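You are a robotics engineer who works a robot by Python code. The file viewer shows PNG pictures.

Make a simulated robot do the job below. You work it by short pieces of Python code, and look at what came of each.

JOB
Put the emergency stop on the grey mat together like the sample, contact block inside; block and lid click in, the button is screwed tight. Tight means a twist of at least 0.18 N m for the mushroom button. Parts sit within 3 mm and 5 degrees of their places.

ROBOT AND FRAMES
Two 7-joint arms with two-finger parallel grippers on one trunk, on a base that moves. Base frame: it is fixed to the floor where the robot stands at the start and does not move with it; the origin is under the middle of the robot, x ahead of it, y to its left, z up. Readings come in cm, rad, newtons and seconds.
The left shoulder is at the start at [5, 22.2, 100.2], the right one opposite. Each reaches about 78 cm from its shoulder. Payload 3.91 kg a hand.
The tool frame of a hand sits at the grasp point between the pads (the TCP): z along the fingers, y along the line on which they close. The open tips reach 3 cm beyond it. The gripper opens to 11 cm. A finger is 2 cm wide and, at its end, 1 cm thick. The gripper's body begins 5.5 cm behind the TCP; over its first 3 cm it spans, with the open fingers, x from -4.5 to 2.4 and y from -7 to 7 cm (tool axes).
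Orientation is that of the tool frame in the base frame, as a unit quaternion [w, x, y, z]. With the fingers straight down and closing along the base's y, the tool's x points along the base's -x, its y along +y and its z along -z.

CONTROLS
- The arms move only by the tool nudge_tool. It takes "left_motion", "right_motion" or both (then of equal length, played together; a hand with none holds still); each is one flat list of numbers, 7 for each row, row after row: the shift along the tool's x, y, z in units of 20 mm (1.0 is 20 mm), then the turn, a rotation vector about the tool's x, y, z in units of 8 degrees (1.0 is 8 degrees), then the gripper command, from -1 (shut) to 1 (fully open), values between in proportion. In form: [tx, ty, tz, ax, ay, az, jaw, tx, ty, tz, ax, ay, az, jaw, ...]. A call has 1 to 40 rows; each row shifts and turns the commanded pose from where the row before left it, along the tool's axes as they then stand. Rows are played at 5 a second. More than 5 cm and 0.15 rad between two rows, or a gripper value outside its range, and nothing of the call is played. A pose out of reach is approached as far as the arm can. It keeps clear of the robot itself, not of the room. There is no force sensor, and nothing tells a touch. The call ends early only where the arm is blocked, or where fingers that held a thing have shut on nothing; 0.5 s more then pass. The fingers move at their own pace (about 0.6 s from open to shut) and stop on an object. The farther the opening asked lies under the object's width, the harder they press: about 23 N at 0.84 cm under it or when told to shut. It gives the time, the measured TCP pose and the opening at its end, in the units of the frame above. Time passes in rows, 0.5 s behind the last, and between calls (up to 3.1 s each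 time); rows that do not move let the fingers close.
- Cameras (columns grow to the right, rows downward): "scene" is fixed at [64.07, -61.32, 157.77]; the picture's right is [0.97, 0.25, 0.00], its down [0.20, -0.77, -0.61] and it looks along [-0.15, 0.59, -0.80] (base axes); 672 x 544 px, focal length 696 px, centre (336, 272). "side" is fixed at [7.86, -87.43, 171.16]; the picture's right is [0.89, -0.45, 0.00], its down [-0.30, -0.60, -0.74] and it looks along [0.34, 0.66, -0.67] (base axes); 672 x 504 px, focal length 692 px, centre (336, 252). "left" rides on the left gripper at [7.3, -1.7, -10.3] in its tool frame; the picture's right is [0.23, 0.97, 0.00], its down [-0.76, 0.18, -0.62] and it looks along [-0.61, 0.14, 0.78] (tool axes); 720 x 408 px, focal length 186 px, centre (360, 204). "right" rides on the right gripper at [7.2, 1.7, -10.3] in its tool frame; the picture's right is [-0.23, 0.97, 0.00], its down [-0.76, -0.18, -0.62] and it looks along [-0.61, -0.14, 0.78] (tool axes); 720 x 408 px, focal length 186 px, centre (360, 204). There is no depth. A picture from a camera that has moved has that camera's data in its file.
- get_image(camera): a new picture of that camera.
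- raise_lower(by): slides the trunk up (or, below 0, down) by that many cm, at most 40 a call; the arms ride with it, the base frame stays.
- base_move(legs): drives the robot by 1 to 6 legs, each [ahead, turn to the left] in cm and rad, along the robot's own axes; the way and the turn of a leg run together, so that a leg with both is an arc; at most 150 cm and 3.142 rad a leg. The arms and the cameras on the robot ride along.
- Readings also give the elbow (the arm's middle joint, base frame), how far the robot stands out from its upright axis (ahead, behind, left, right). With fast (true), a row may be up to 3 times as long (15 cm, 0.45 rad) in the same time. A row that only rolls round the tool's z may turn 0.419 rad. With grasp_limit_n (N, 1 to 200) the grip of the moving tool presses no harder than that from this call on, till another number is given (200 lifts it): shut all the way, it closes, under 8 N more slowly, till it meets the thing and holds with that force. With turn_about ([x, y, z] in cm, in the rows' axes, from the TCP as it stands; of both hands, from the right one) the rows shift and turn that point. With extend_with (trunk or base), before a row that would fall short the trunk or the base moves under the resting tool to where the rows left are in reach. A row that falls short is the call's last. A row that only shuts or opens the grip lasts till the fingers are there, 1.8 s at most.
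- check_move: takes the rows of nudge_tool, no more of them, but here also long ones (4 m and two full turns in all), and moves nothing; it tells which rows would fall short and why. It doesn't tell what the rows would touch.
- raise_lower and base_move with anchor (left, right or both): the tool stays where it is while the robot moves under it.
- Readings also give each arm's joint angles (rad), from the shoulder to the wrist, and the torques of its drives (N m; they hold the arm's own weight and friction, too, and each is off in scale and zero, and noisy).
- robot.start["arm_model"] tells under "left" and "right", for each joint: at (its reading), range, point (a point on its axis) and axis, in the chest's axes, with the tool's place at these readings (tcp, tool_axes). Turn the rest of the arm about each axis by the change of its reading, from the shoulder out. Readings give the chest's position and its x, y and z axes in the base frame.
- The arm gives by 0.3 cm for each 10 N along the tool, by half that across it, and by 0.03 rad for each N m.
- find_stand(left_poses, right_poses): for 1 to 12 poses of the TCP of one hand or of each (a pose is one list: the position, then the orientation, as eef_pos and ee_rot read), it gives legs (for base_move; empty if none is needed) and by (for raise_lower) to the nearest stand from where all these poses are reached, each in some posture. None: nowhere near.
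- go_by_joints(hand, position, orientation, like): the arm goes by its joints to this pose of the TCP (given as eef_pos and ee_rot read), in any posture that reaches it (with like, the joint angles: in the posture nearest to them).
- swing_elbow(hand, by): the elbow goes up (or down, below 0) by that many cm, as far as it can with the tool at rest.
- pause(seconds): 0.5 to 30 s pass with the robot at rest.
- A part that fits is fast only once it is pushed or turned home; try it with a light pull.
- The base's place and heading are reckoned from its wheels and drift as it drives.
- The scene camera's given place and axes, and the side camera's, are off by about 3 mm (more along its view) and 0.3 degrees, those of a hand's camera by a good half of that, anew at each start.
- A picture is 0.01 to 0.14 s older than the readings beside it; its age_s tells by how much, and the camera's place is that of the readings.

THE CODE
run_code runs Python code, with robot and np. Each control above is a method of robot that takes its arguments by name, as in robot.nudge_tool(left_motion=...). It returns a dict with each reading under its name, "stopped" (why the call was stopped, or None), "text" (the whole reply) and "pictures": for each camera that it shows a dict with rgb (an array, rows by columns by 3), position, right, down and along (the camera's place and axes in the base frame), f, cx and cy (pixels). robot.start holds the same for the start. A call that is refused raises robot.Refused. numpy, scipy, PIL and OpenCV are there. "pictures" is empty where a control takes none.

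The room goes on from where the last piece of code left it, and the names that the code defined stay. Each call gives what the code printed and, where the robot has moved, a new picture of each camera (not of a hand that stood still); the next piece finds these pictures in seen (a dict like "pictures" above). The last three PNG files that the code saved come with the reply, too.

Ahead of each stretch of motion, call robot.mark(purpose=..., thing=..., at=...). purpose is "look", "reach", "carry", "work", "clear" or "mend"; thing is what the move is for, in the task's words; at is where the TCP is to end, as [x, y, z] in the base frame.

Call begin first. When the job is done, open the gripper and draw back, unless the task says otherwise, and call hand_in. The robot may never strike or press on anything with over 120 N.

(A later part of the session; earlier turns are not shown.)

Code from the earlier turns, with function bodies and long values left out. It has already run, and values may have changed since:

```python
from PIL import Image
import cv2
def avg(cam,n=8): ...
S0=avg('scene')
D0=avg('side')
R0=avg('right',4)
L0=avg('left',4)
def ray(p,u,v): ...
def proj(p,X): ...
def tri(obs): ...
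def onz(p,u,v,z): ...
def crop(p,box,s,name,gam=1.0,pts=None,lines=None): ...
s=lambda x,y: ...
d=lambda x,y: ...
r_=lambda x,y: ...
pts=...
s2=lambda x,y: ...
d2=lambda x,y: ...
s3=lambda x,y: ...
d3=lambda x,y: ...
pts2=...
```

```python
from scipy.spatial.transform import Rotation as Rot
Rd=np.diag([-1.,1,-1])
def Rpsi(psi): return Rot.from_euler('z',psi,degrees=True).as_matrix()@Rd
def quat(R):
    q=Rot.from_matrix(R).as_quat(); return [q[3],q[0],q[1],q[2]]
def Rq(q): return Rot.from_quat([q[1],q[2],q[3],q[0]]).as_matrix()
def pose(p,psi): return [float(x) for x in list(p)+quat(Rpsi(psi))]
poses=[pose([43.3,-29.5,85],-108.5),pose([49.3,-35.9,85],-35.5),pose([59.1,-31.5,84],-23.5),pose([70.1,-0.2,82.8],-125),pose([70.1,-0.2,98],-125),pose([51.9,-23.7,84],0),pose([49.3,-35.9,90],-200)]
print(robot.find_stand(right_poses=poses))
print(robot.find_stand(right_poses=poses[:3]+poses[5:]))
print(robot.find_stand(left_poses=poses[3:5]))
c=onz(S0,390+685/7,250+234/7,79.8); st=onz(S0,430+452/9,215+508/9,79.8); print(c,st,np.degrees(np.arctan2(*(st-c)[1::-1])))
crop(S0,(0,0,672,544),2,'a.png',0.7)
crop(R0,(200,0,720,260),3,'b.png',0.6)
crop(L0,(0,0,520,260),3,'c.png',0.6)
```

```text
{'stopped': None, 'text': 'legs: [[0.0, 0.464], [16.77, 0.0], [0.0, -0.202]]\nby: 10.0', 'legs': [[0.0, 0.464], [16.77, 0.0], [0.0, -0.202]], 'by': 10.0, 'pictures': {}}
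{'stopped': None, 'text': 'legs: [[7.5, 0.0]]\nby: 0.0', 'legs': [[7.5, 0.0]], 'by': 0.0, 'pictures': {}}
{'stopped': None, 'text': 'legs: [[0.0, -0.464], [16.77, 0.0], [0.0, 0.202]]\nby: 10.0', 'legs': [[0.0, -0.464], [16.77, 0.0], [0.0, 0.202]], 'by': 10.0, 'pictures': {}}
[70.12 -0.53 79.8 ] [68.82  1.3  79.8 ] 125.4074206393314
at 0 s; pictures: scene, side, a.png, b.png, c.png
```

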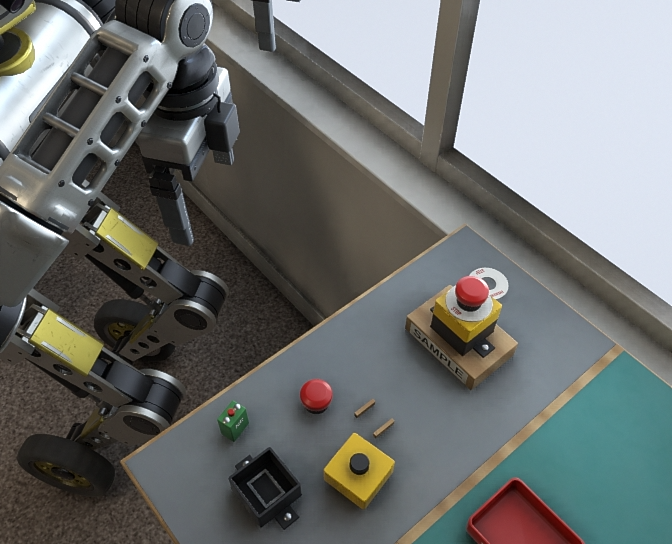

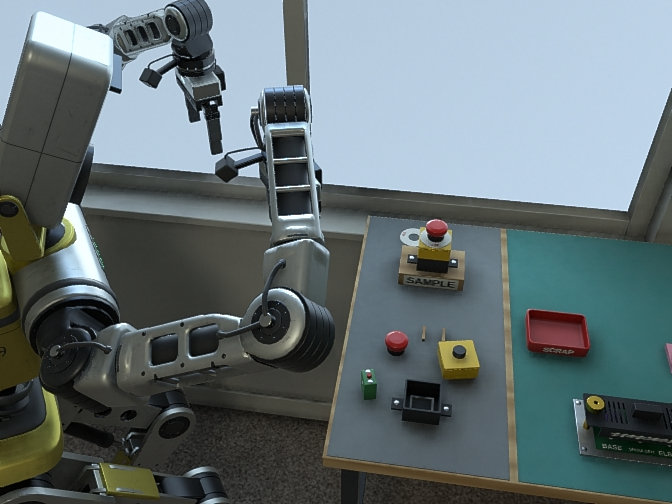

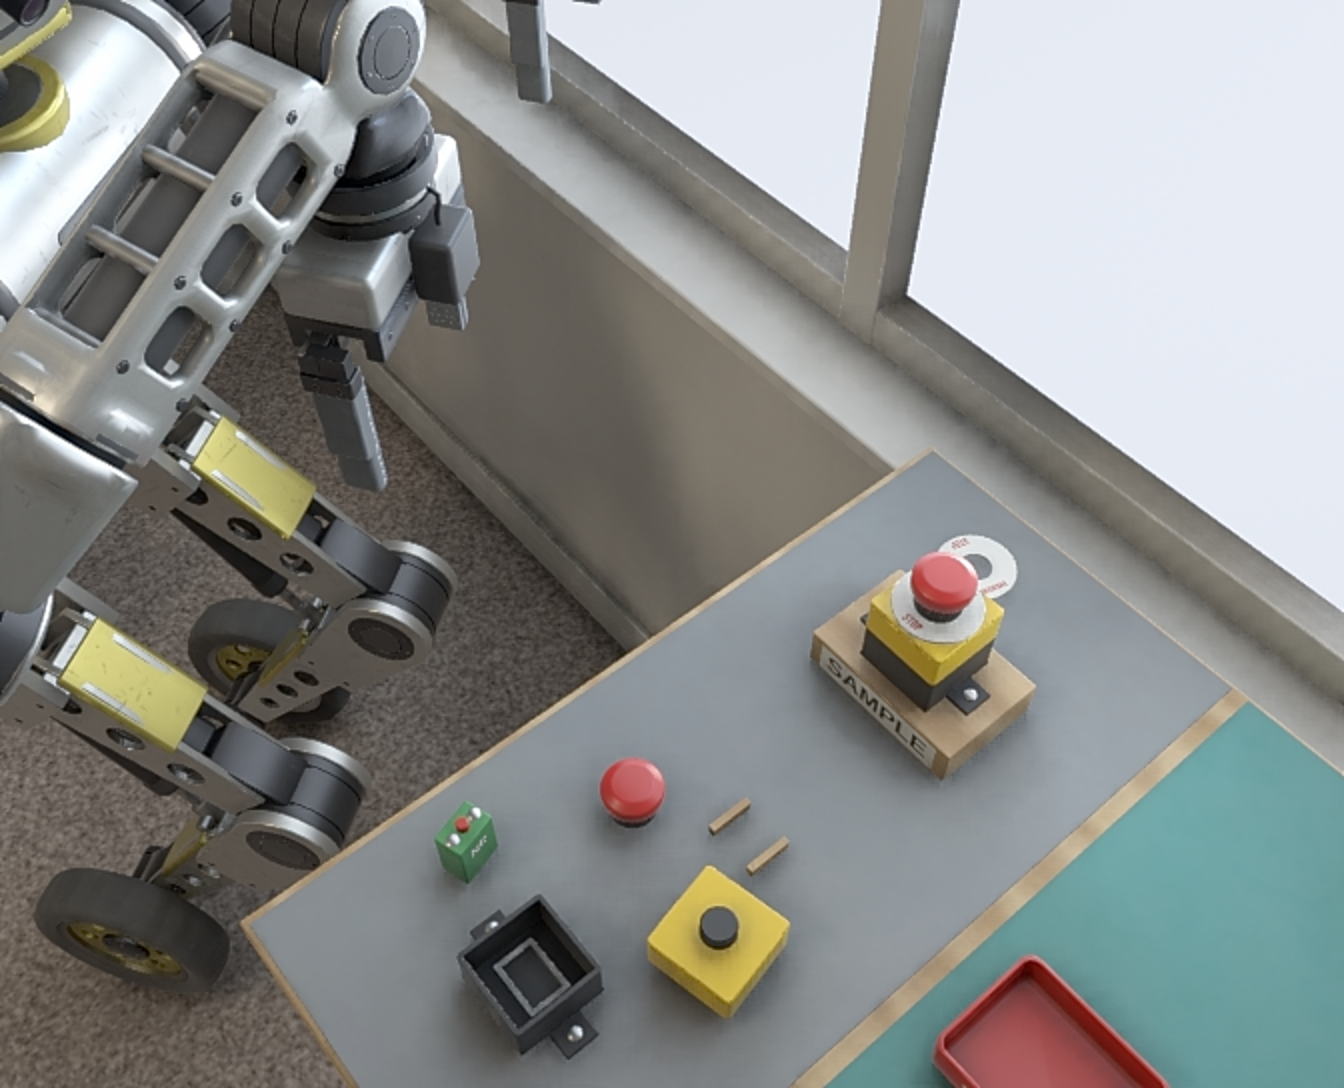

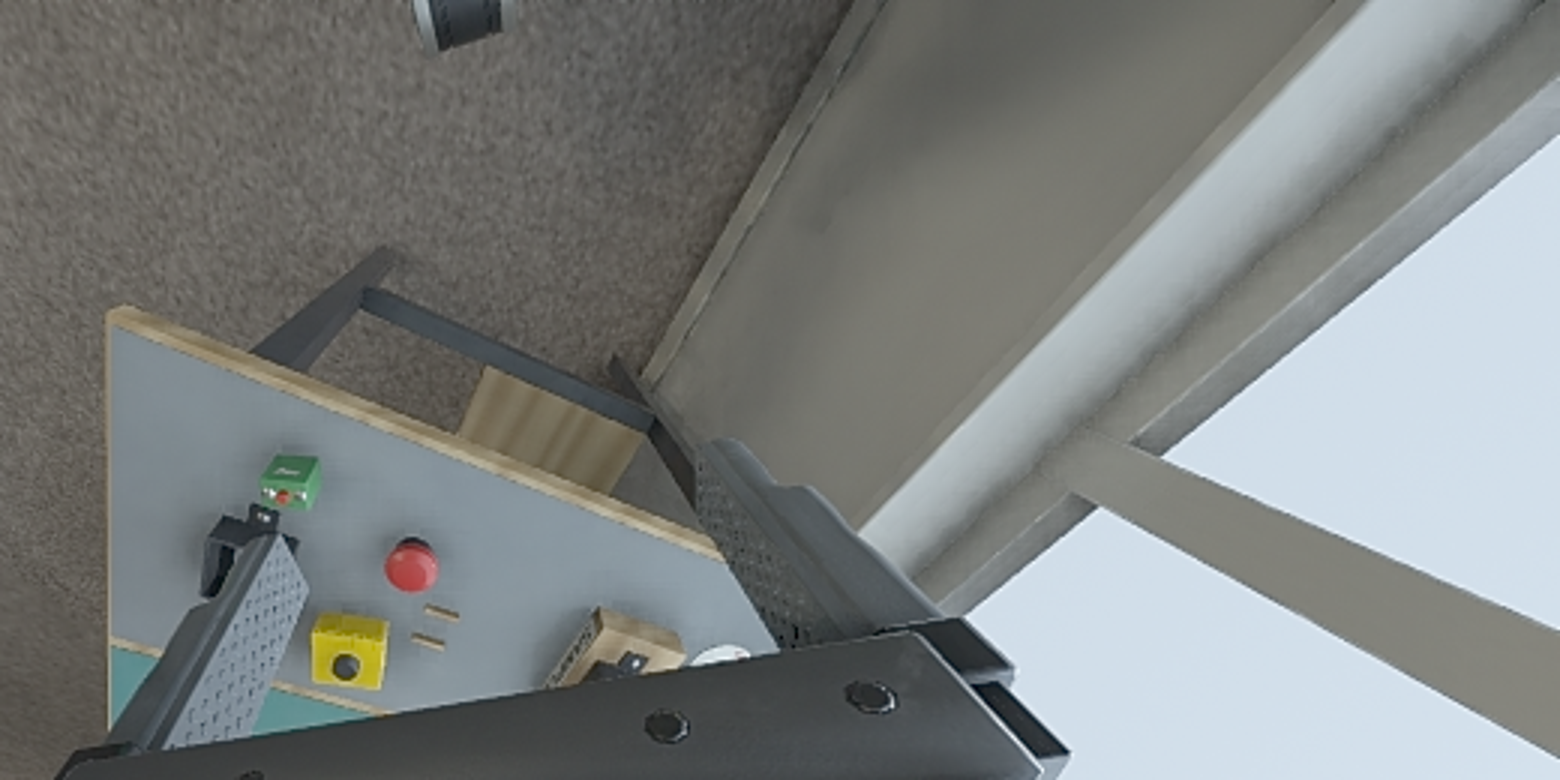

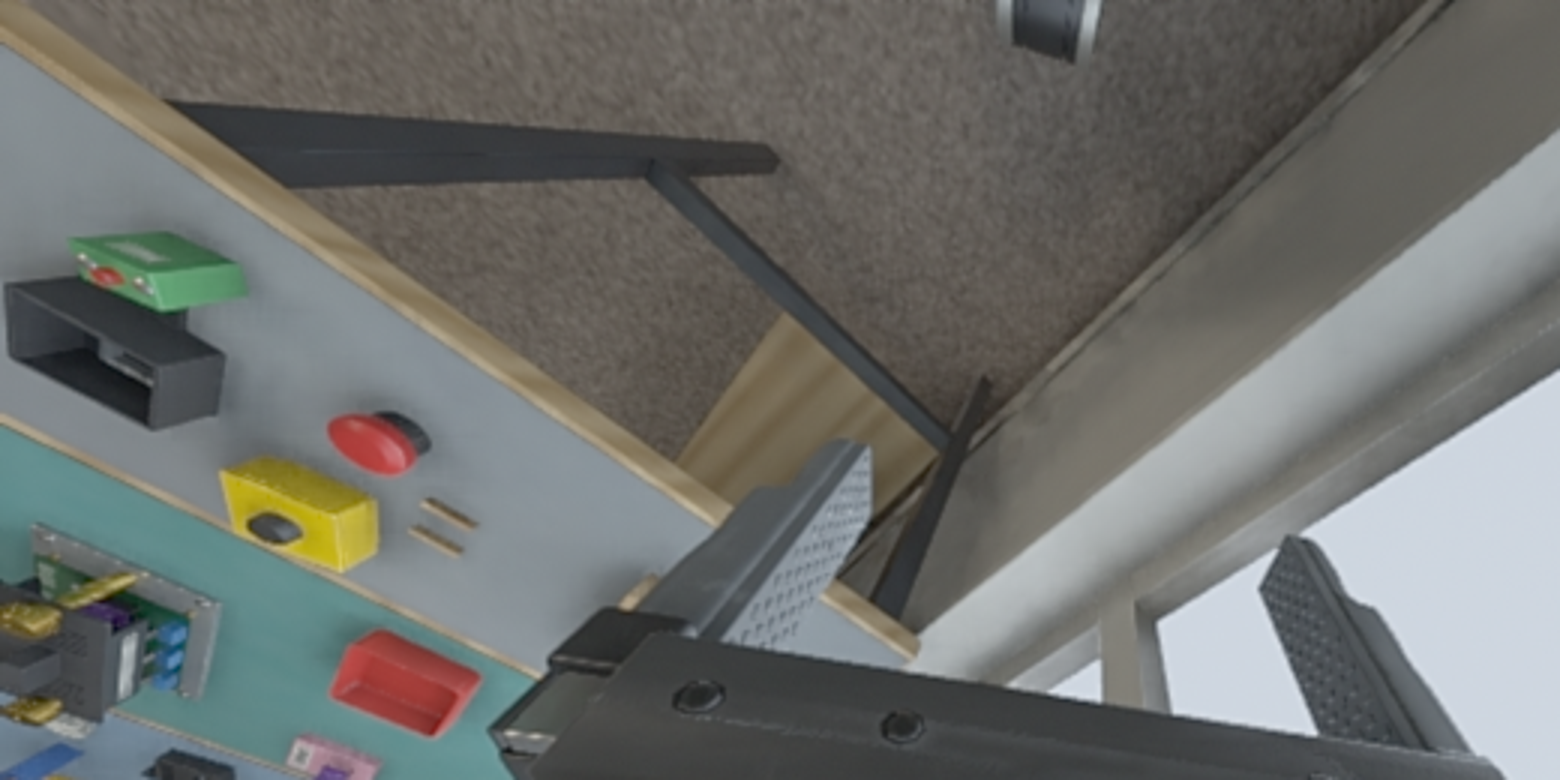

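```python
U=np.array([np.cos(np.radians(-35.5)),np.sin(np.radians(-35.5)),0]);V=np.array([-U[1],U[0],0])
sa=lambda x,y:(S0,x/2,y/2); rb=lambda x,y:(R0,200+x/3,y/3); lc=lambda x,y:(L0,x/3,y/3)
for k,v in {'mull_R_front':[sa(878,312),rb(1070,490),lc(1098,625)],'mull_L_front':[sa(843,283),rb(1128,443),lc(1135,597)]}.items():
    X,e=tri(v);print(k,X,e,'v',X@V)
for q in [sa(620,650),sa(400,430),rb(650,370),rb(850,10),lc(1000,410),lc(1420,10)]:
    X=onz(*q,0);print('skirt',X,X@V)
for q in [rb(385,248),rb(402,260),lc(770,148),lc(778,168),rb(612,358),lc(985,378)]:
    X=onz(*q,0);print('leg',X,X@U,X@V)
print('corner',np.array([65.6,10.5,0])@V,np.array([65.6,10.5,0])@U,'plate',np.array([70.1,-.3,0])@V,'Lelbow',np.array([24.06,41.88,0])@V)
print('kneeL',tri([sa(420,575),lc(1050,35)]),tri([sa(382,638),(D0,172,423)]))
print('kneeR',tri([sa(325,780),rb(468,25)]))
```

```text
mull_R_front [59.35 26.19 77.58] [array([ 1.49, -2.94]), array([-1.96, -0.33]), array([-0.34, -0.76])] v 55.782440260087
mull_L_front [55.86 28.61 77.67] [array([ 0.97, -2.01]), array([-1.78, -1.3 ]), array([-0.36,  0.41])] v 55.73135664667525
skirt [31.66 35.76  0.  ] 47.49625356612553
skirt [-11.53  65.57   0.  ] 46.68439652354699
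skirt [68.87 12.88  0.  ] 50.47852445614198
skirt [25.38 43.06  0.  ] 49.793137481985816
skirt [70.38 10.23  0.  ] 49.19289336816125
skirt [ 0.  60.8  0. ] 49.50337628673264
leg [ 37.45 -31.64   0.  ] 48.86119896608013 -4.015056386503124
leg [ 39.84 -29.29   0.  ] 49.449117006150004 -0.7101910635501489
leg [ 37.36 -31.61   0.  ] 48.77278275749395 -4.042010708891573
leg [ 39.7  -30.61   0.  ] 50.100648675346626 -1.8660878770734397
leg [64.89  5.71  0.  ] 49.50790759511296 42.32938714316299
leg [64.75  6.41  0.  ] 48.99765484705996 42.81836212355786
corner 46.642326837378995 47.30859696920967 plate 40.46304253982998 Lelbow 48.06687102316786
kneeL (array([19.3 , 12.33, 44.15]), [array([ 2.84, -0.05]), array([-0.36, -2.99])]) (array([15.9 ,  7.21, 40.25]), [array([-0.19, -3.84]), array([2.05, 2.93])])
kneeR (array([ 19.98, -12.05,  45.91]), [array([ 4.2 , -0.91]), array([-2.05, -2.89])])
at 0 s; pictures: none, as the robot has not moved
```

```python
ST=robot.start
def rows_between(poses,jaws):
    out=[]
    for (p0,R0_),(p1,R1),j in zip(poses[:-1],poses[1:],jaws):
        t=R0_.T@(p1-p0)/2.0; a=np.degrees(Rot.from_matrix(R0_.T@R1).as_rotvec())/8
        out+= [float(x) for x in list(t)+list(a)+[j]]
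    return out
p0=np.array(ST['right_eef_pos']);Rr=Rq(ST['right_ee_rot'])
def tobody(X,x,y,h):
    return Rot.from_euler('z',-h).apply(np.array(X,float)-[x,y,0])
for (L,h) in [(3,0.45),(5,0.45),(6,0.5)]:
    x,y=L/h*np.sin(h),L/h*(1-np.cos(h))
    seq=[([43.3,-29.5,92],-108.5),([43.3,-29.5,85],-108.5),([49.3,-35.9,85],-35.5),([59.1,-31.5,84],-23.5),([70.1,-0.2,98],-135),([70.1,-0.2,82.8],-135),([70.1,-0.2,98],-135),([49.3,-35.9,90],-26),([51.9,-23.7,84],0),([49.3,-35.9,90],0),([49.3,-35.9,90],-160)]
    ps=[(p0,Rr)]+[(tobody(a,x,y,h),Rpsi(b-np.degrees(h))) for a,b in seq]
    try: print(L,h,robot.check_move(right_motion=rows_between(ps,[0]*len(seq)))['text'])
    except Exception as e: print(e)
```

```text
3 0.45 right hand would fall short: row 1, 2, 3 (row 1: joint 6 at its end (1 is at the shoulder); short by 10.3 cm and 0.681 rad; another posture of the arm reaches the last pose; with extend_with the robot looks for a place from which the rows are in reach)
5 0.45 right hand would fall short: row 1, 2, 3, 4 (row 1: joint 1, 6 at its end (1 is at the shoulder); short by 11.3 cm and 0.716 rad; another posture of the arm reaches the last pose; with extend_with the robot looks for a place from which the rows are in reach)
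6 0.5 right hand would fall short: row 1, 2, 3, 4, 5 (row 1: joint 1, 6 at its end (1 is at the shoulder); short by 14.4 cm and 0.89 rad; another posture of the arm reaches the last pose; with extend_with the robot looks for a place from which the rows are in reach)
at 0 s; pictures: scene, side
```

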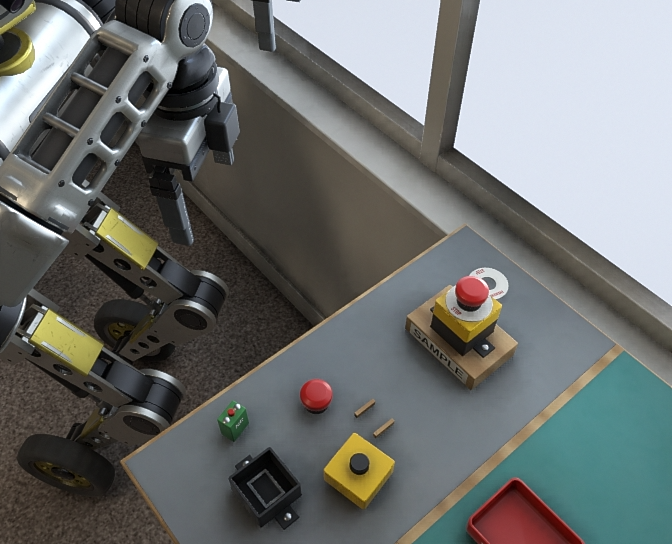

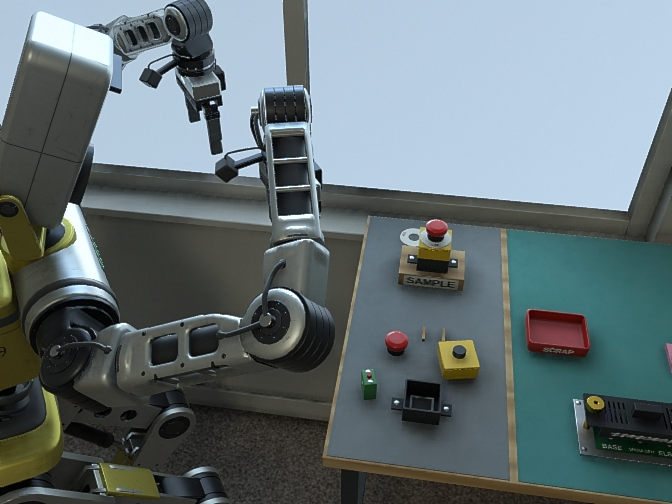

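```python
for (L,h,up) in [(3,0.45,10),(5,0.45,10),(5,0.45,14),(4,0.45,12),(7,0.35,12)]:
    x,y=L/h*np.sin(h),L/h*(1-np.cos(h))
    seq=[([43.3,-29.5,92],-108.5),([43.3,-29.5,85],-108.5),([49.3,-35.9,85],-35.5),([59.1,-31.5,84],-23.5),([70.1,-0.2,98],-135),([70.1,-0.2,82.8],-135),([71.6,0.2,82.5],-135),([70.1,-0.2,98],-135),([49.3,-35.9,92],-26),([51.9,-23.7,84],0),([49.3,-35.9,92],0),([49.3,-35.9,90],-160),([49.3,-35.9,90],-320),([49.3,-35.9,98],-320)]
    ps=[(p0,Rr)]+[(tobody(a,x,y,h)-[0,0,up],Rpsi(b-np.degrees(h))) for a,b in seq]
    try: print(L,h,up,robot.check_move(right_motion=rows_between(ps,[0]*len(seq)))['text'])
    except Exception as e: print(e)
```

```text
3 0.45 10 every row is in reach
5 0.45 10 every row is in reach
5 0.45 14 every row is in reach
4 0.45 12 every row is in reach
7 0.35 12 every row is in reach
at 0 s; pictures: scene, side
```

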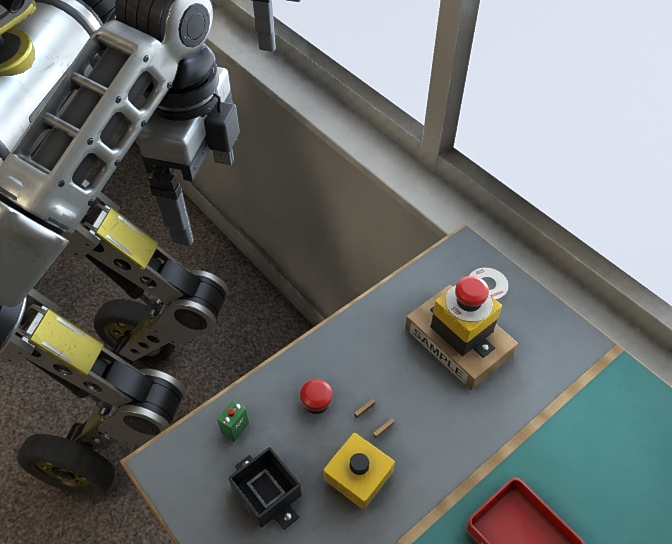

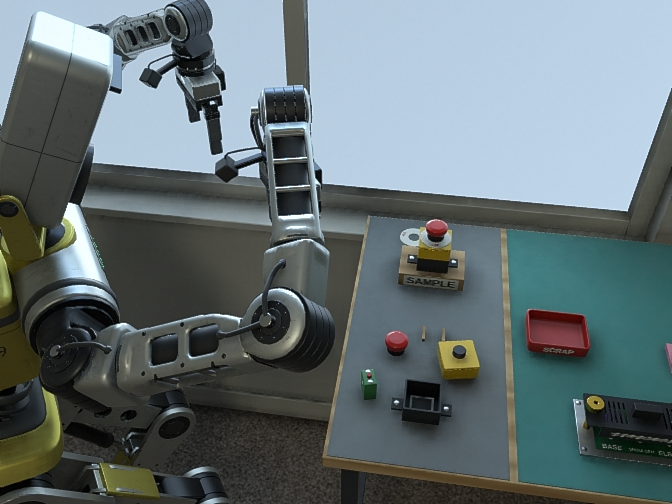

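```python
robot.mark(purpose='reach',thing='contact block',at=[43.3,-29.5,85])
r=robot.raise_lower(by=10); print(r['text'])
r=robot.base_move(legs=[[4.0,0.45]]); print(r['text'])
last=r
```

```text
t: 1.8
left_eef_pos: [35.57, 19.07, 116.1]
left_ee_rot: [0.0, 0.0, 1.0, 0.0]
left_opening: 11.03
left_joint angles: [2.114, 0.791, -1.388, 1.796, 2.115, -2.007, 1.169]
left_joint torques: [9.22, -2.63, 5.24, -3.21, 0.13, -0.1, -0.08]
left_elbow: [24.08, 41.97, 121.85]
right_eef_pos: [37.62, -14.71, 116.48]
right_ee_rot: [-0.001, 0.0, 1.0, 0.0]
right_opening: 11.03
right_joint angles: [2.058, 0.63, -1.34, 1.686, -1.075, 2.009, -1.925]
right_joint torques: [11.75, -1.55, 5.77, -2.63, 0.16, 0.08, 0.12]
right_elbow: [27.22, -38.13, 122.39]
trunk travel left (down, up): [-34.4, 13.9]
robot x, y, heading: [0.01, -0.3, -0.001]
stands out: [42.1, 29.3, 48.6, 44.9]
chest position: [0.01, 0.04, 110.06]
chest axes: [[1.0, 0.0, -0.0001], [0.0, 1.0, 0.0], [0.0001, 0.0, 1.0]]
t: 3.8
left_eef_pos: [26.75, 34.0, 116.21]
left_ee_rot: [0.0, -0.236, 0.972, -0.001]
left_opening: 11.03
left_joint angles: [2.115, 0.789, -1.386, 1.794, 2.119, -2.009, 1.171]
left_joint torques: [9.24, -2.95, 5.26, -2.61, 0.04, -0.01, -0.03]
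left_elbow: [5.98, 49.31, 121.9]
right_eef_pos: [43.97, 5.08, 116.53]
right_ee_rot: [0.0, -0.235, 0.972, -0.001]
right_opening: 11.03
right_joint angles: [2.058, 0.63, -1.339, 1.688, -1.075, 2.009, -1.922]
right_joint torques: [11.21, -0.8, 5.29, -2.31, 0.04, -0.06, 0.17]
right_elbow: [45.18, -20.54, 122.26]
trunk travel left (down, up): [-34.4, 13.9]
robot x, y, heading: [3.68, 0.97, 0.471]
stands out: [42.1, 29.3, 48.6, 44.8]
chest position: [3.94, 0.93, 110.25]
chest axes: [[0.8896, 0.4566, 0.0], [-0.4566, 0.8896, -0.0002], [0.0, 0.0002, 1.0]]
at 4 s; pictures: scene, right, left, side
```

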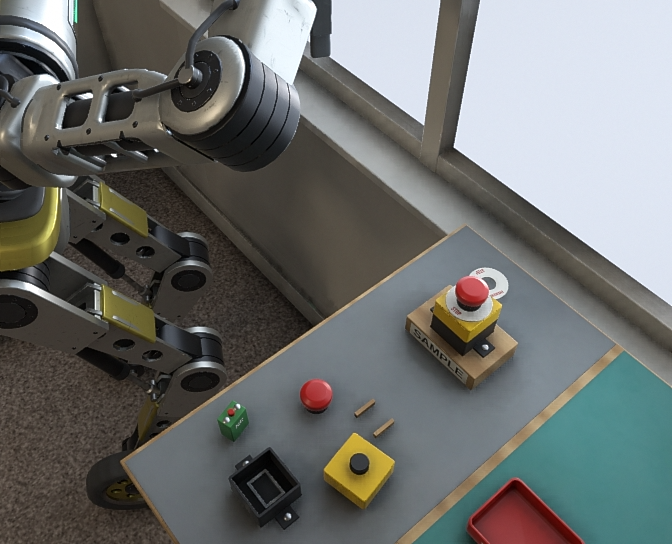

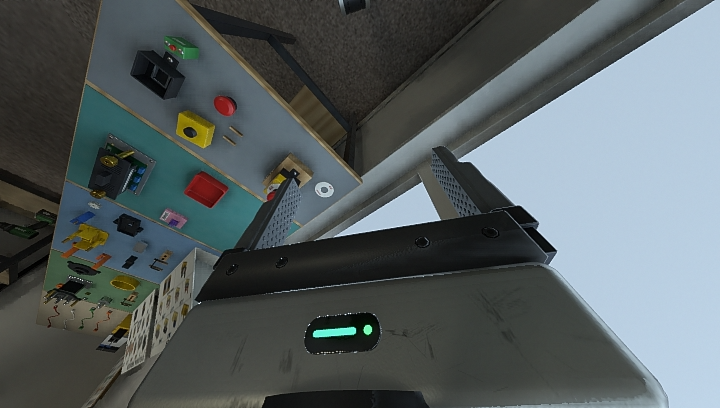

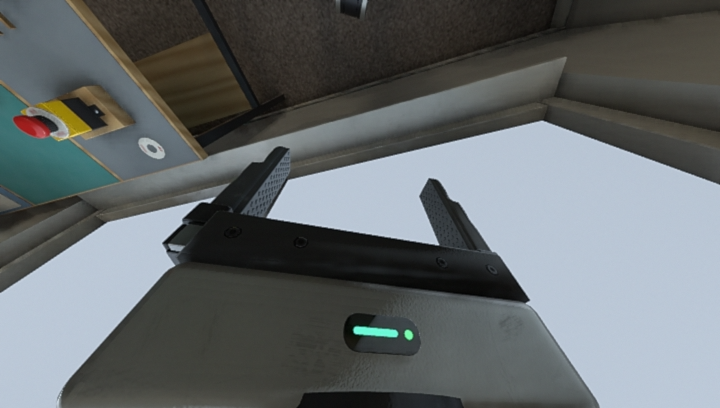

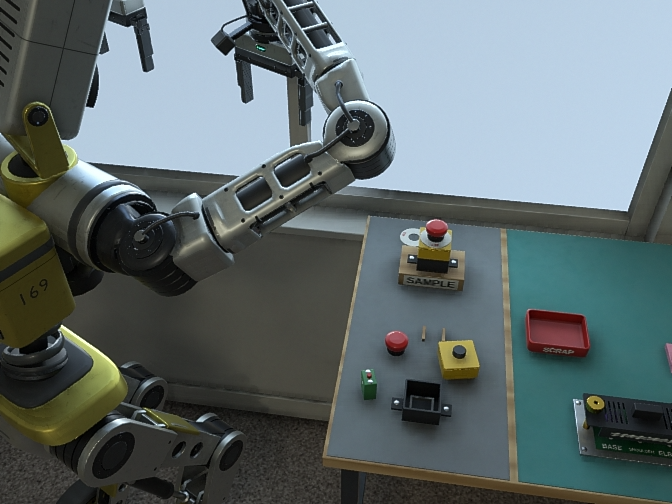

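```python
R1=avg('right',4); S1=avg('scene',4); D1=avg('side',4); st1=last
X0={k:tri(v[:2])[0] for k,v in {**pts,**pts2}.items()}
crop(R1,(120,25,370,215),5,'a.png',0.7,pts=list(X0.values()))
print({k:v for k,v in R1.items() if k!='rgb'}); print({k:v for k,v in S1.items() if k!='rgb'})
print(robot.get_image(camera='right')['text'])
def jaw(w): return float(np.clip(2*w/11.0-1,-1,1))
from scipy.interpolate import PchipInterpolator
def psi_of(R): return np.degrees(np.arctan2(-R[1,0],-R[0,0]))
CMD={'p':np.array(last['right_eef_pos'],float),'R':Rq(last['right_ee_rot']),'w':11.0}; CMD['psi']=psi_of(CMD['R'])
def plan(wps,v=3.5,om=8.0,n=None,ease=True):
    # wps: list of (xyz,psi,width); smooth path through them
    K=np.array([list(CMD['p'])+[CMD['psi'],CMD['w']]]+[list(a)+[b,c] for a,b,c in wps],float)
    dd=np.diff(K,axis=0); seg=np.maximum(np.maximum(np.linalg.norm(dd[:,:3],axis=1)/v,abs(dd[:,3])/om),0.3)
    T=np.r_[0,np.cumsum(seg)]; f=PchipInterpolator(T,K)
    N=n or max(2,int(np.ceil(T[-1]))+ (2 if ease else 0))
    while True:
        w=np.ones(N)
        if ease and N>=4: w[0]=w[-1]=0.35; w[1]=w[-2]=0.75
        s_=np.r_[0,np.cumsum(w)]/w.sum(); Q=f(s_*T[-1]); d_=np.diff(Q,axis=0)
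        pure=np.abs(d_[:,:3]).max()<1e-9
        if np.linalg.norm(d_[:,:3],axis=1).max()<4.9 and abs(d_[:,3]).max()<(23.5 if pure else 8.5): break
        N+=1
    E=Rot.from_matrix(Rpsi(CMD['psi']).T@CMD['R']).as_rotvec()
    ps=[(q[:3],Rpsi(q[3])@Rot.from_rotvec(E*(1-t)).as_matrix()) for q,t in zip(Q,s_)]
    return rows_between(ps,[jaw(q[4]) for q in Q[1:]]),Q
def show(r):
    R=Rq(r['right_ee_rot'])
    print('t',r['t'],'stop',r['stopped'],'pos',r['right_eef_pos'],'err',np.array(r['right_eef_pos'])-CMD['p'],'psi %.2f'%psi_of(R),'tilt',np.degrees(R[:2,2]),'open',r['right_opening'])
    print('   q',r['right_joint angles'],'tau',r['right_joint torques'],'elb',r['right_elbow'],'chest',r['chest position'][2])
LOG=[]
def go(wps,v=3.5,om=8.0,n=None,ease=True,check=False,**kw):
    global last
    rows,Q=plan(wps,v,om,n,ease)
    if check:
        t=robot.check_move(right_motion=rows)['text']; print(len(rows)//7,'rows',t)
        if 'every row' not in t: return None
    r=robot.nudge_tool(right_motion=rows,**kw)
    CMD.update(p=Q[-1,:3].copy(),psi=Q[-1,3],R=Rpsi(Q[-1,3]),w=Q[-1,4]); last=r; LOG.append(r); show(r); return r
def grip(w,**kw):
    global last
    r=robot.nudge_tool(right_motion=[0,0,0,0,0,0,jaw(w)],**kw); CMD['w']=w; last=r; LOG.append(r); show(r); return r
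rows,Q=plan([([43.3,-29.5,91],-108.5,5.5)]); print(len(rows)//7,robot.check_move(right_motion=rows)['text'])
```

```text
{'position': array([ 36.82,   3.21, 126.86]), 'right': array([-0.24,  0.97,  0.  ]), 'down': array([0.76, 0.19, 0.62]), 'along': array([ 0.6 ,  0.15, -0.78]), 'f': 186.1, 'cx': 360.0, 'cy': 204.0, 'age_s': 0.067}
{'position': array([ 64.07, -61.32, 157.77]), 'right': array([0.97, 0.25, 0.  ]), 'down': array([ 0.2 , -0.77, -0.61]), 'along': array([-0.15,  0.59, -0.8 ]), 'f': 695.8, 'cx': 336.0, 'cy': 272.0, 'age_s': 0.094}
taken
19 every row is in reach
at 4 s; pictures: scene, side, a.png
```

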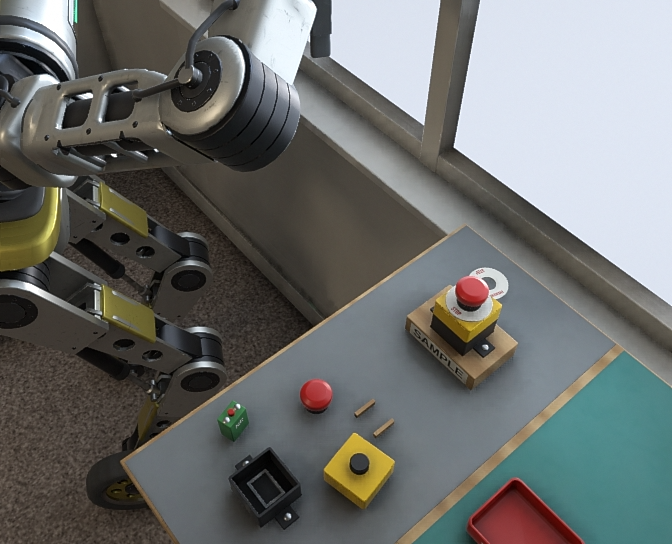

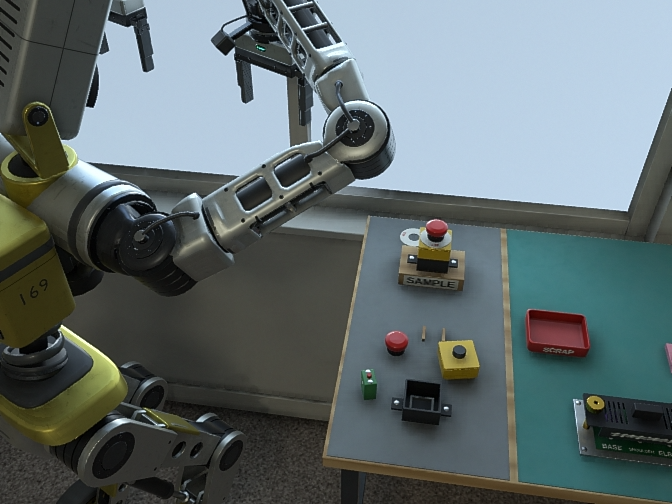

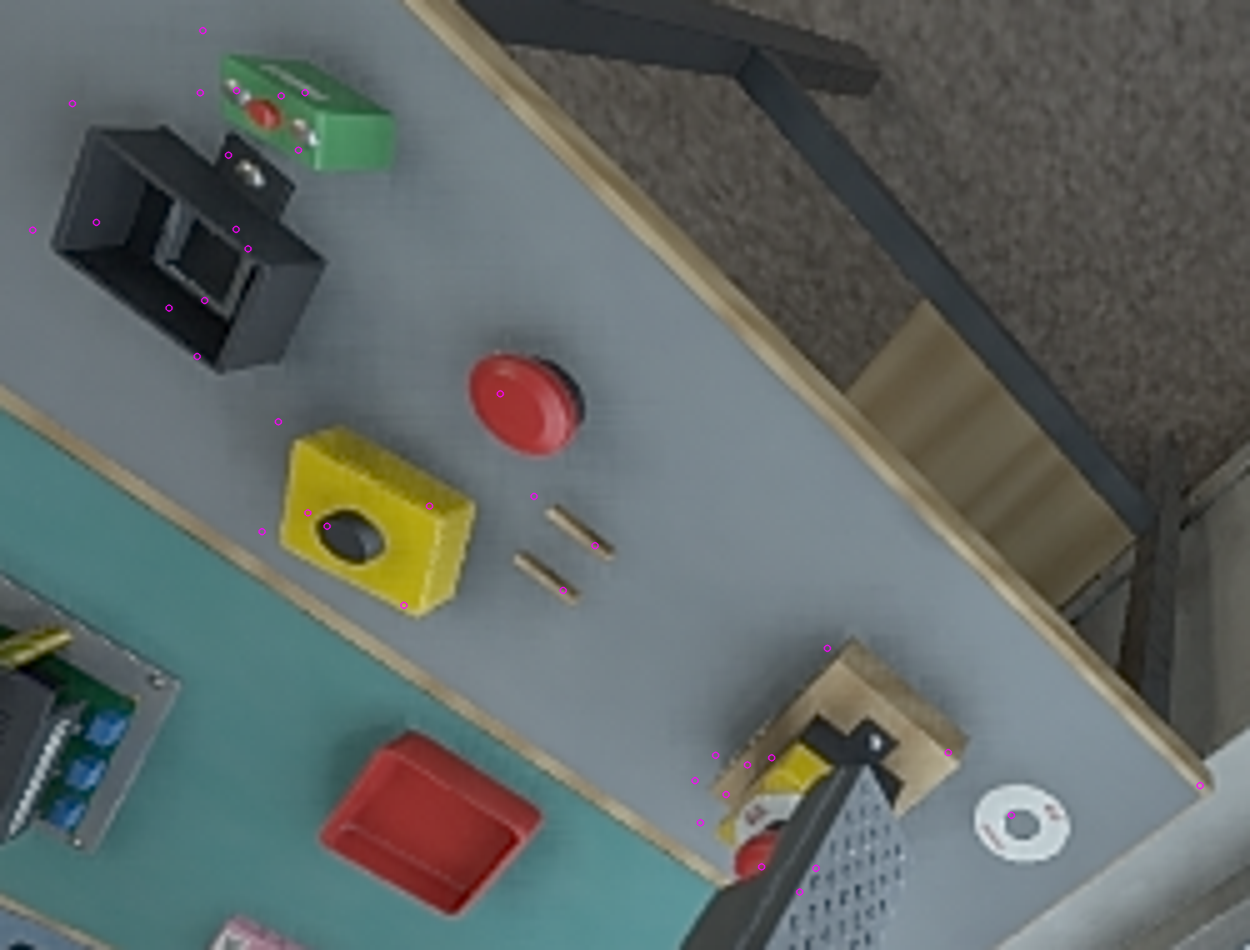

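```python
from scipy.optimize import least_squares
r1=lambda x,y:(R1,120+x/5,25+y/5)
OB={k:list(v) for k,v in {**pts,**pts2}.items()}
for k,q in {'B':(219,373),'C':(52,247),'D':(90,127),'screwL':(250,173),'blkred':(260,113),'blk2':(320,171),'blk4':(222,55),'L2':(421,617),'L3':(279,545),'L4':(293,438),'neck':(346,538),'rail1':(550,510),'rail1b':(611,555),'rail2b':(575,601),'plate':(1023,823),'sb2':(712,790),'sb4':(962,760),'tcorner':(1211,790)}.items(): OB[k].append(r1(*q))
for k,q in {'L2':(432,540),'L3':(295,526),'rail1':(520,376),'rail1b':(588,396),'rail2b':(558,456),'sb4':(1043,472),'screwL':(199,194),'C':(68,350)}.items(): OB[k].append(r_(*q))
def camR(p): 
    M=np.array([p['right'],p['down'],p['along']]).T; u,_,vt=np.linalg.svd(M); return u@vt
def adj(p,d6,odo=None,w6=None):
    M=camR(p); o=np.array(p['position'],float)+M@d6[:3]; M=M@Rot.from_rotvec(np.radians(d6[3:6])).as_matrix()
    if w6 is not None: o=o+w6[:3]; M=Rot.from_rotvec(np.radians(w6[3:])).as_matrix()@M
    if odo is not None:
        Z=Rot.from_euler('z',odo[2],degrees=True).as_matrix(); o=Z@o+[odo[0],odo[1],0]; M=Z@M
    q=dict(p); q.update(position=o,right=M[:,0],down=M[:,1],along=M[:,2]); return q
def BA(hand):
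    keys=list(OB); nh=len(hand)
    def cams(x):
        c={id(S0):adj(S0,x[0:6],x[18:21]),id(D0):adj(D0,x[6:12],x[18:21])}
        for i,h in enumerate(hand): c[id(h)]=adj(h,x[12:18],x[18:21] if h is R0 else None,x[21+6*i:27+6*i])
        return c
    n0=21+6*nh
    sig=np.r_[[.25,.25,.45,.25,.25,.25]*2,[.15,.15,.25,.15,.15,.15],[.4,.4,1.0],[.04,.04,.04,.06,.06,.06]*nh]
    def res(x):
        c=cams(x); o=[x[:n0]/sig]; X=x[n0:].reshape(-1,3)
        for k,Xk in zip(keys,X):
            for p,u,v in OB[k]: o.append((proj(c[id(p)],Xk)-[u,v])/0.4)
        zt=np.array([X[keys.index(k)][2] for k in ['Cb','blk3b','sb2b']]+[X[keys.index('plate')][2]-0.1]); o.append((zt-zt.mean())/0.07)
        return np.concatenate(o)
    x0=np.r_[np.zeros(n0),np.concatenate([tri(OB[k])[0] for k in keys])]
    so=least_squares(res,x0,loss='soft_l1'); x=so.x
    return x,dict(zip(keys,x[n0:].reshape(-1,3))),cams(x),so
xb,XB,CB,so=BA([R0,R1]); print(xb[:21],so.cost)
for k in XB: print(k,XB[k],XB[k]-X0[k])
```

```text
[ 0.08 -0.01  0.17  0.3   0.24  0.    0.03 -0.13 -0.08  0.09  0.07 -0.02
 -0.05 -0.03  0.02 -0.07  0.   -0.   -0.08 -0.29  0.49] 26.410718647081275
A [ 49.19 -31.42  82.77] [ 0.52  0.58 -0.02]
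B [ 53.79 -34.67  82.9 ] [ 0.55  0.61 -0.04]
C [ 50.56 -39.32  82.82] [0.54 0.52 0.06]
D [ 45.96 -36.11  82.81] [0.59 0.47 0.09]
Cb [ 50.54 -39.41  79.77] [ 0.59  0.6  -0.1 ]
screwL [ 46.65 -33.02  80.19] [ 0.52  0.6  -0.08]
screwR [ 53.12 -37.59  80.09] [ 0.58  0.59 -0.03]
rimA [ 49.13 -33.24  80.75] [ 0.54  0.57 -0.04]
rimB [ 52.17 -35.36  80.85] [ 0.55  0.6  -0.02]
blkred [ 43.82 -28.99  84.15] [ 0.51  0.56 -0.06]
blk1 [ 43.37 -27.24  83.42] [ 0.49  0.55 -0.05]
blk2 [ 45.2  -27.91  83.55] [ 0.5   0.58 -0.03]
blk3 [ 44.28 -30.71  83.57] [ 0.51  0.55 -0.05]
blk4 [ 42.49 -30.12  83.56] [0.56 0.47 0.04]
blk3b [ 44.24 -30.74  79.75] [ 0.52  0.58 -0.07]
L1 [ 58.03 -27.11  82.71] [0.5  0.61 0.05]
L2 [ 63.39 -29.41  82.75] [0.52 0.66 0.03]
L3 [ 61.11 -34.75  82.92] [0.55 0.61 0.08]
L4 [ 55.79 -32.52  82.86] [0.53 0.56 0.14]
L3b [ 61.09 -34.71  80.08] [0.56 0.63 0.04]
neck [ 59.54 -30.9   83.82] [ 0.51  0.65 -0.04]
btn [ 52.32 -23.12  82.52] [0.46 0.61 0.03]
rail1 [ 57.43 -23.77  80.31] [0.48 0.66 0.01]
rail1b [ 59.18 -21.29  80.23] [ 0.45  0.68 -0.03]
rail2b [ 61.98 -23.29  80.4 ] [0.45 0.6  0.17]
plate [70.42  0.51 79.84] [0.31 0.74 0.21]
sb1 [60.71 -9.58 82.48] [0.37 0.66 0.11]
sb2 [ 70.51 -16.54  82.47] [ 0.46  0.79 -0.  ]
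sb3 [ 75.11 -10.16  82.64] [0.36 0.7  0.2 ]
sb4 [65.22 -3.15 82.59] [0.33 0.69 0.17]
sb2b [ 70.54 -16.66  79.75] [0.42 0.69 0.14]
sl1 [ 63.97 -10.43  88.32] [0.35 0.64 0.19]
sl2 [ 68.57 -13.94  88.52] [0.37 0.64 0.21]
sl3 [71.87 -9.2  88.61] [0.32 0.65 0.29]
sl2m [ 68.67 -13.77  85.68] [0.38 0.66 0.18]
sl2b [ 68.69 -13.77  82.65] [0.39 0.68 0.16]
sbtn [67.82 -9.85 91.79] [0.34 0.62 0.21]
tcorner [65.88 11.24 79.05] [ 0.27  0.77 -0.04]
tc2 [ 32.18 -36.27  79.29] [ 0.52  0.53 -0.19]
at 4 s; pictures: none, as the robot has not moved
```

```python
robot.mark(purpose='reach',thing='contact block',at=[43.83,-29.0,85])
go([([43.85,-27.5,95],-100,5.5),([43.83,-29.0,89],-108,5.0)],check=True)
R2=avg('right',6); S2=avg('scene',4); D2=avg('side',4); st2=last
crop(R2,(180,60,540,260),4,'a.png',0.6,pts=list(XB.values()))
```

```text
24 rows right hand would fall short: row 14, 15, 16, 17, 18, 19 (row 14: joint 1, 6 at its end (1 is at the shoulder); short by 2.1 cm and 0.105 rad; another posture of the arm reaches the last pose; with extend_with the robot looks for a place from which the rows are in reach)
at 4 s; pictures: scene, side, a.png
```

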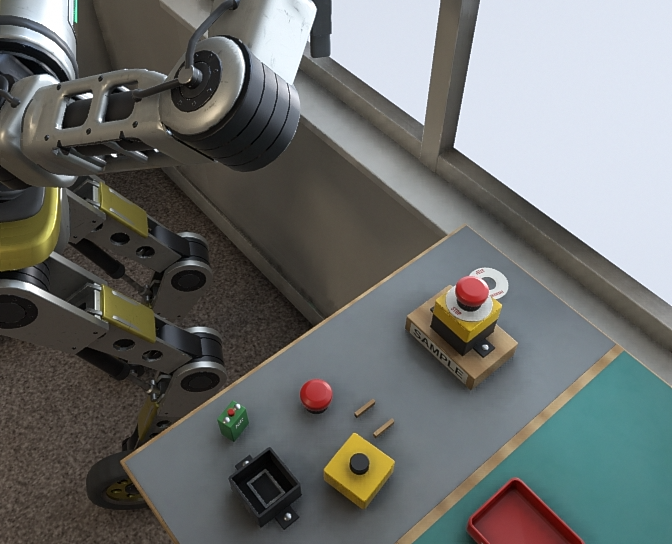

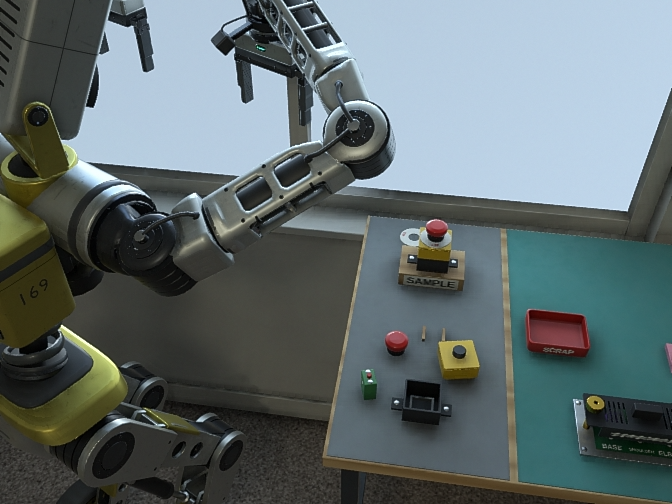

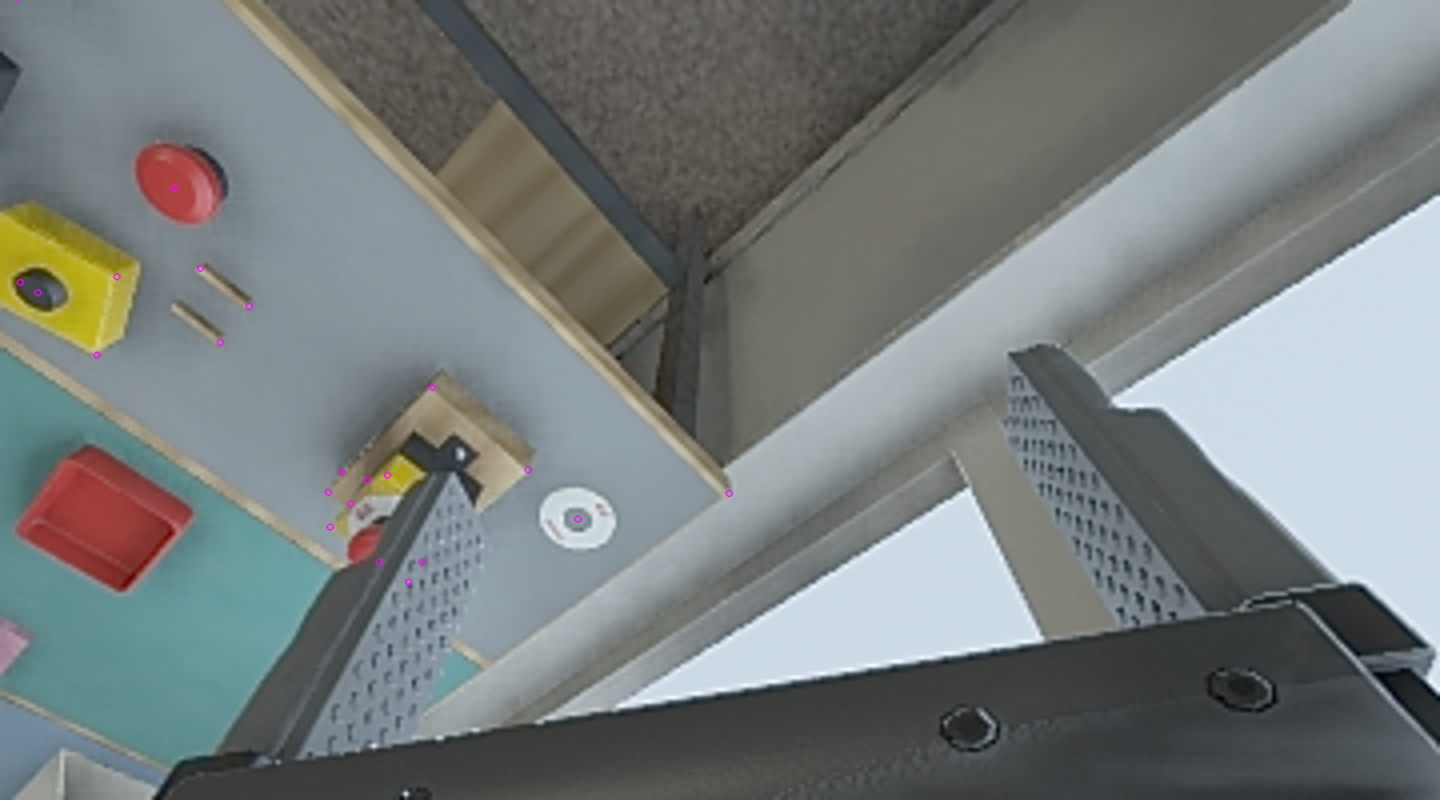

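```python
r=go([([45.5,-20,95],-75,6.0),([43.83,-29.0,89],-108,5.0)],check=True)
if r:
    R2=avg('right',6); S2=avg('scene',4); D2=avg('side',4); st2=last
    crop(R2,(180,60,540,260),4,'a.png',0.6,pts=list(XB.values()))
```

```text
19 rows every row is in reach
t 8.2 stop None pos [43.87, -28.84, 88.59] err [ 0.04  0.16 -0.41] psi -108.07 tilt [0.05 0.32] open 4.89
   q [1.963, 2.073, -1.927, 2.271, -1.714, 1.681, -0.559] tau [1.49, -4.2, 5.83, 1.01, 0.06, 0.0, 0.19] elb [20.62, -45.81, 104.59] chest 110.29
at 8 s; pictures: scene, right, side, a.png
```

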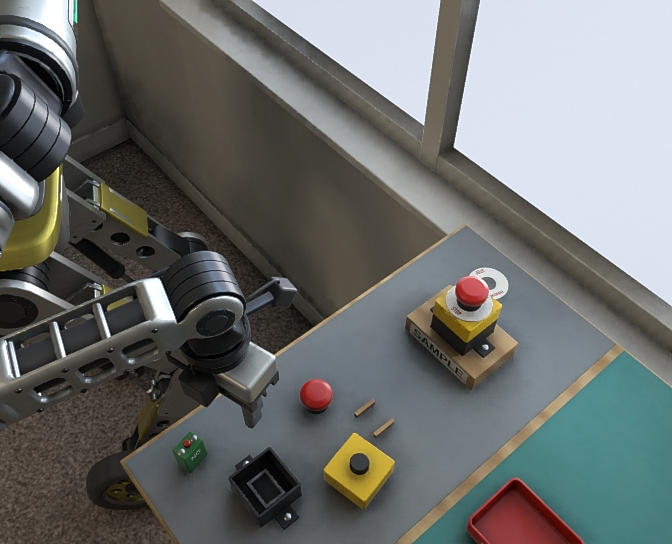

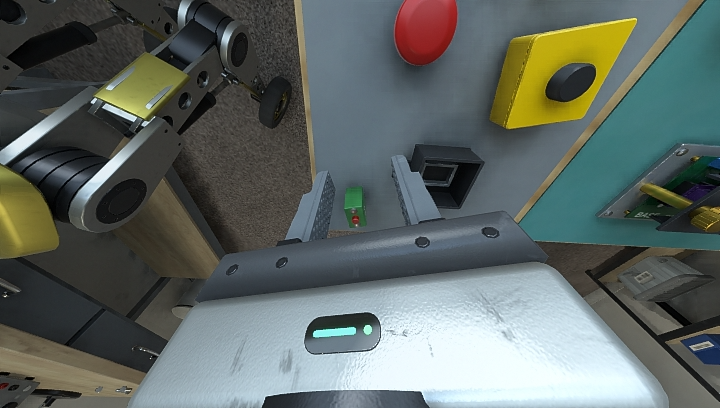

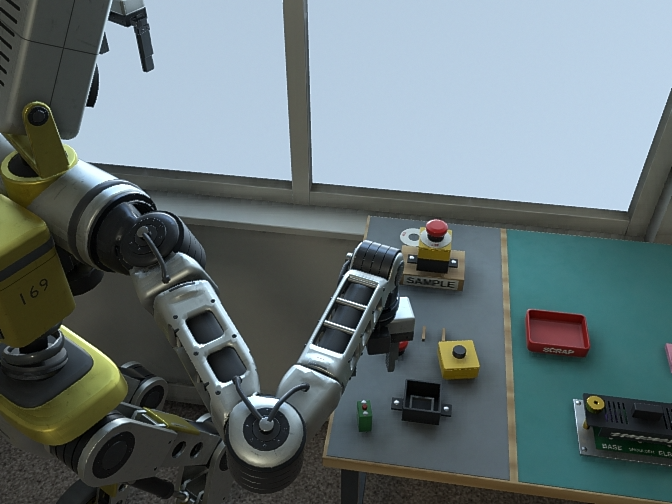

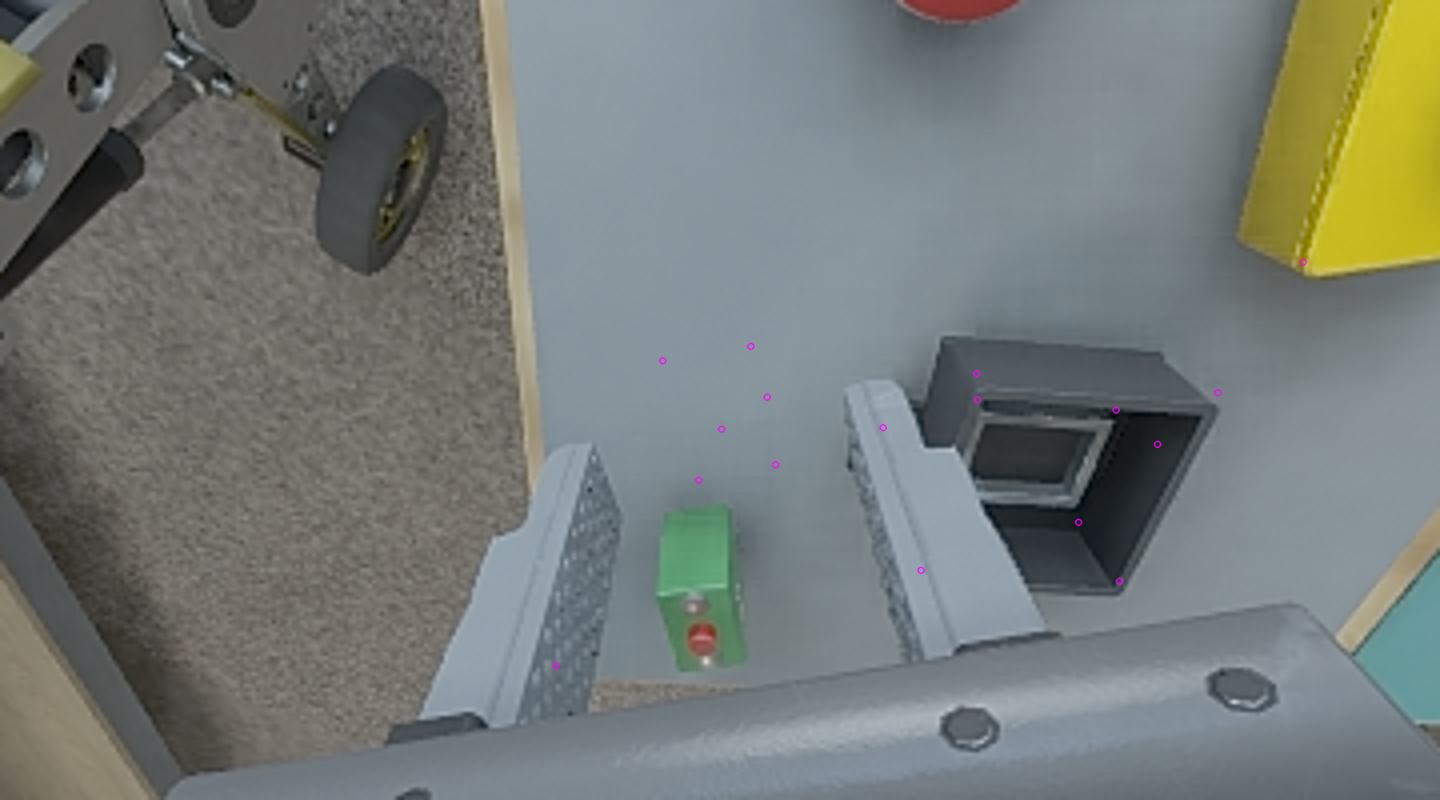

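```python
def tool(st): 
    return np.array(st['right_eef_pos'],float),Rq(st['right_ee_rot'])
def tips(st,z=3.0):
    p,R=tool(st);w=st['right_opening']/2
    return [[p+R@np.array([x,sg*y,z]) for x,y in [(-1,w),(1,w),(1,w+1),(-1,w+1),(-1,w)]] for sg in (1,-1)]
def withimg(c,p): q=dict(c);q['rgb']=p['rgb'];return q
Sc,Dc=CB[id(S0)],CB[id(D0)]
crop(withimg(Sc,S2),(160,380,280,490),10,'a.png',0.6,lines=tips(st2))
crop(withimg(Dc,D2),(335,335,435,445),10,'b.png',0.6,lines=tips(st2))
crop(R2,(305,130,495,240),8,'c.png',0.6,lines=tips(st2))
print({k:v for k,v in R2.items() if k!='rgb'}, seen['right']['position'])
```

```text
{'position': array([ 47.77, -22.45,  99.06]), 'right': array([ 0.86, -0.52, -0.  ]), 'down': array([-0.4 , -0.67,  0.62]), 'along': array([-0.32, -0.53, -0.78]), 'f': 186.1, 'cx': 360.0, 'cy': 204.0, 'age_s': 0.087} [ 47.77 -22.45  99.06]
at 8 s; pictures: a.png, b.png, c.png
```

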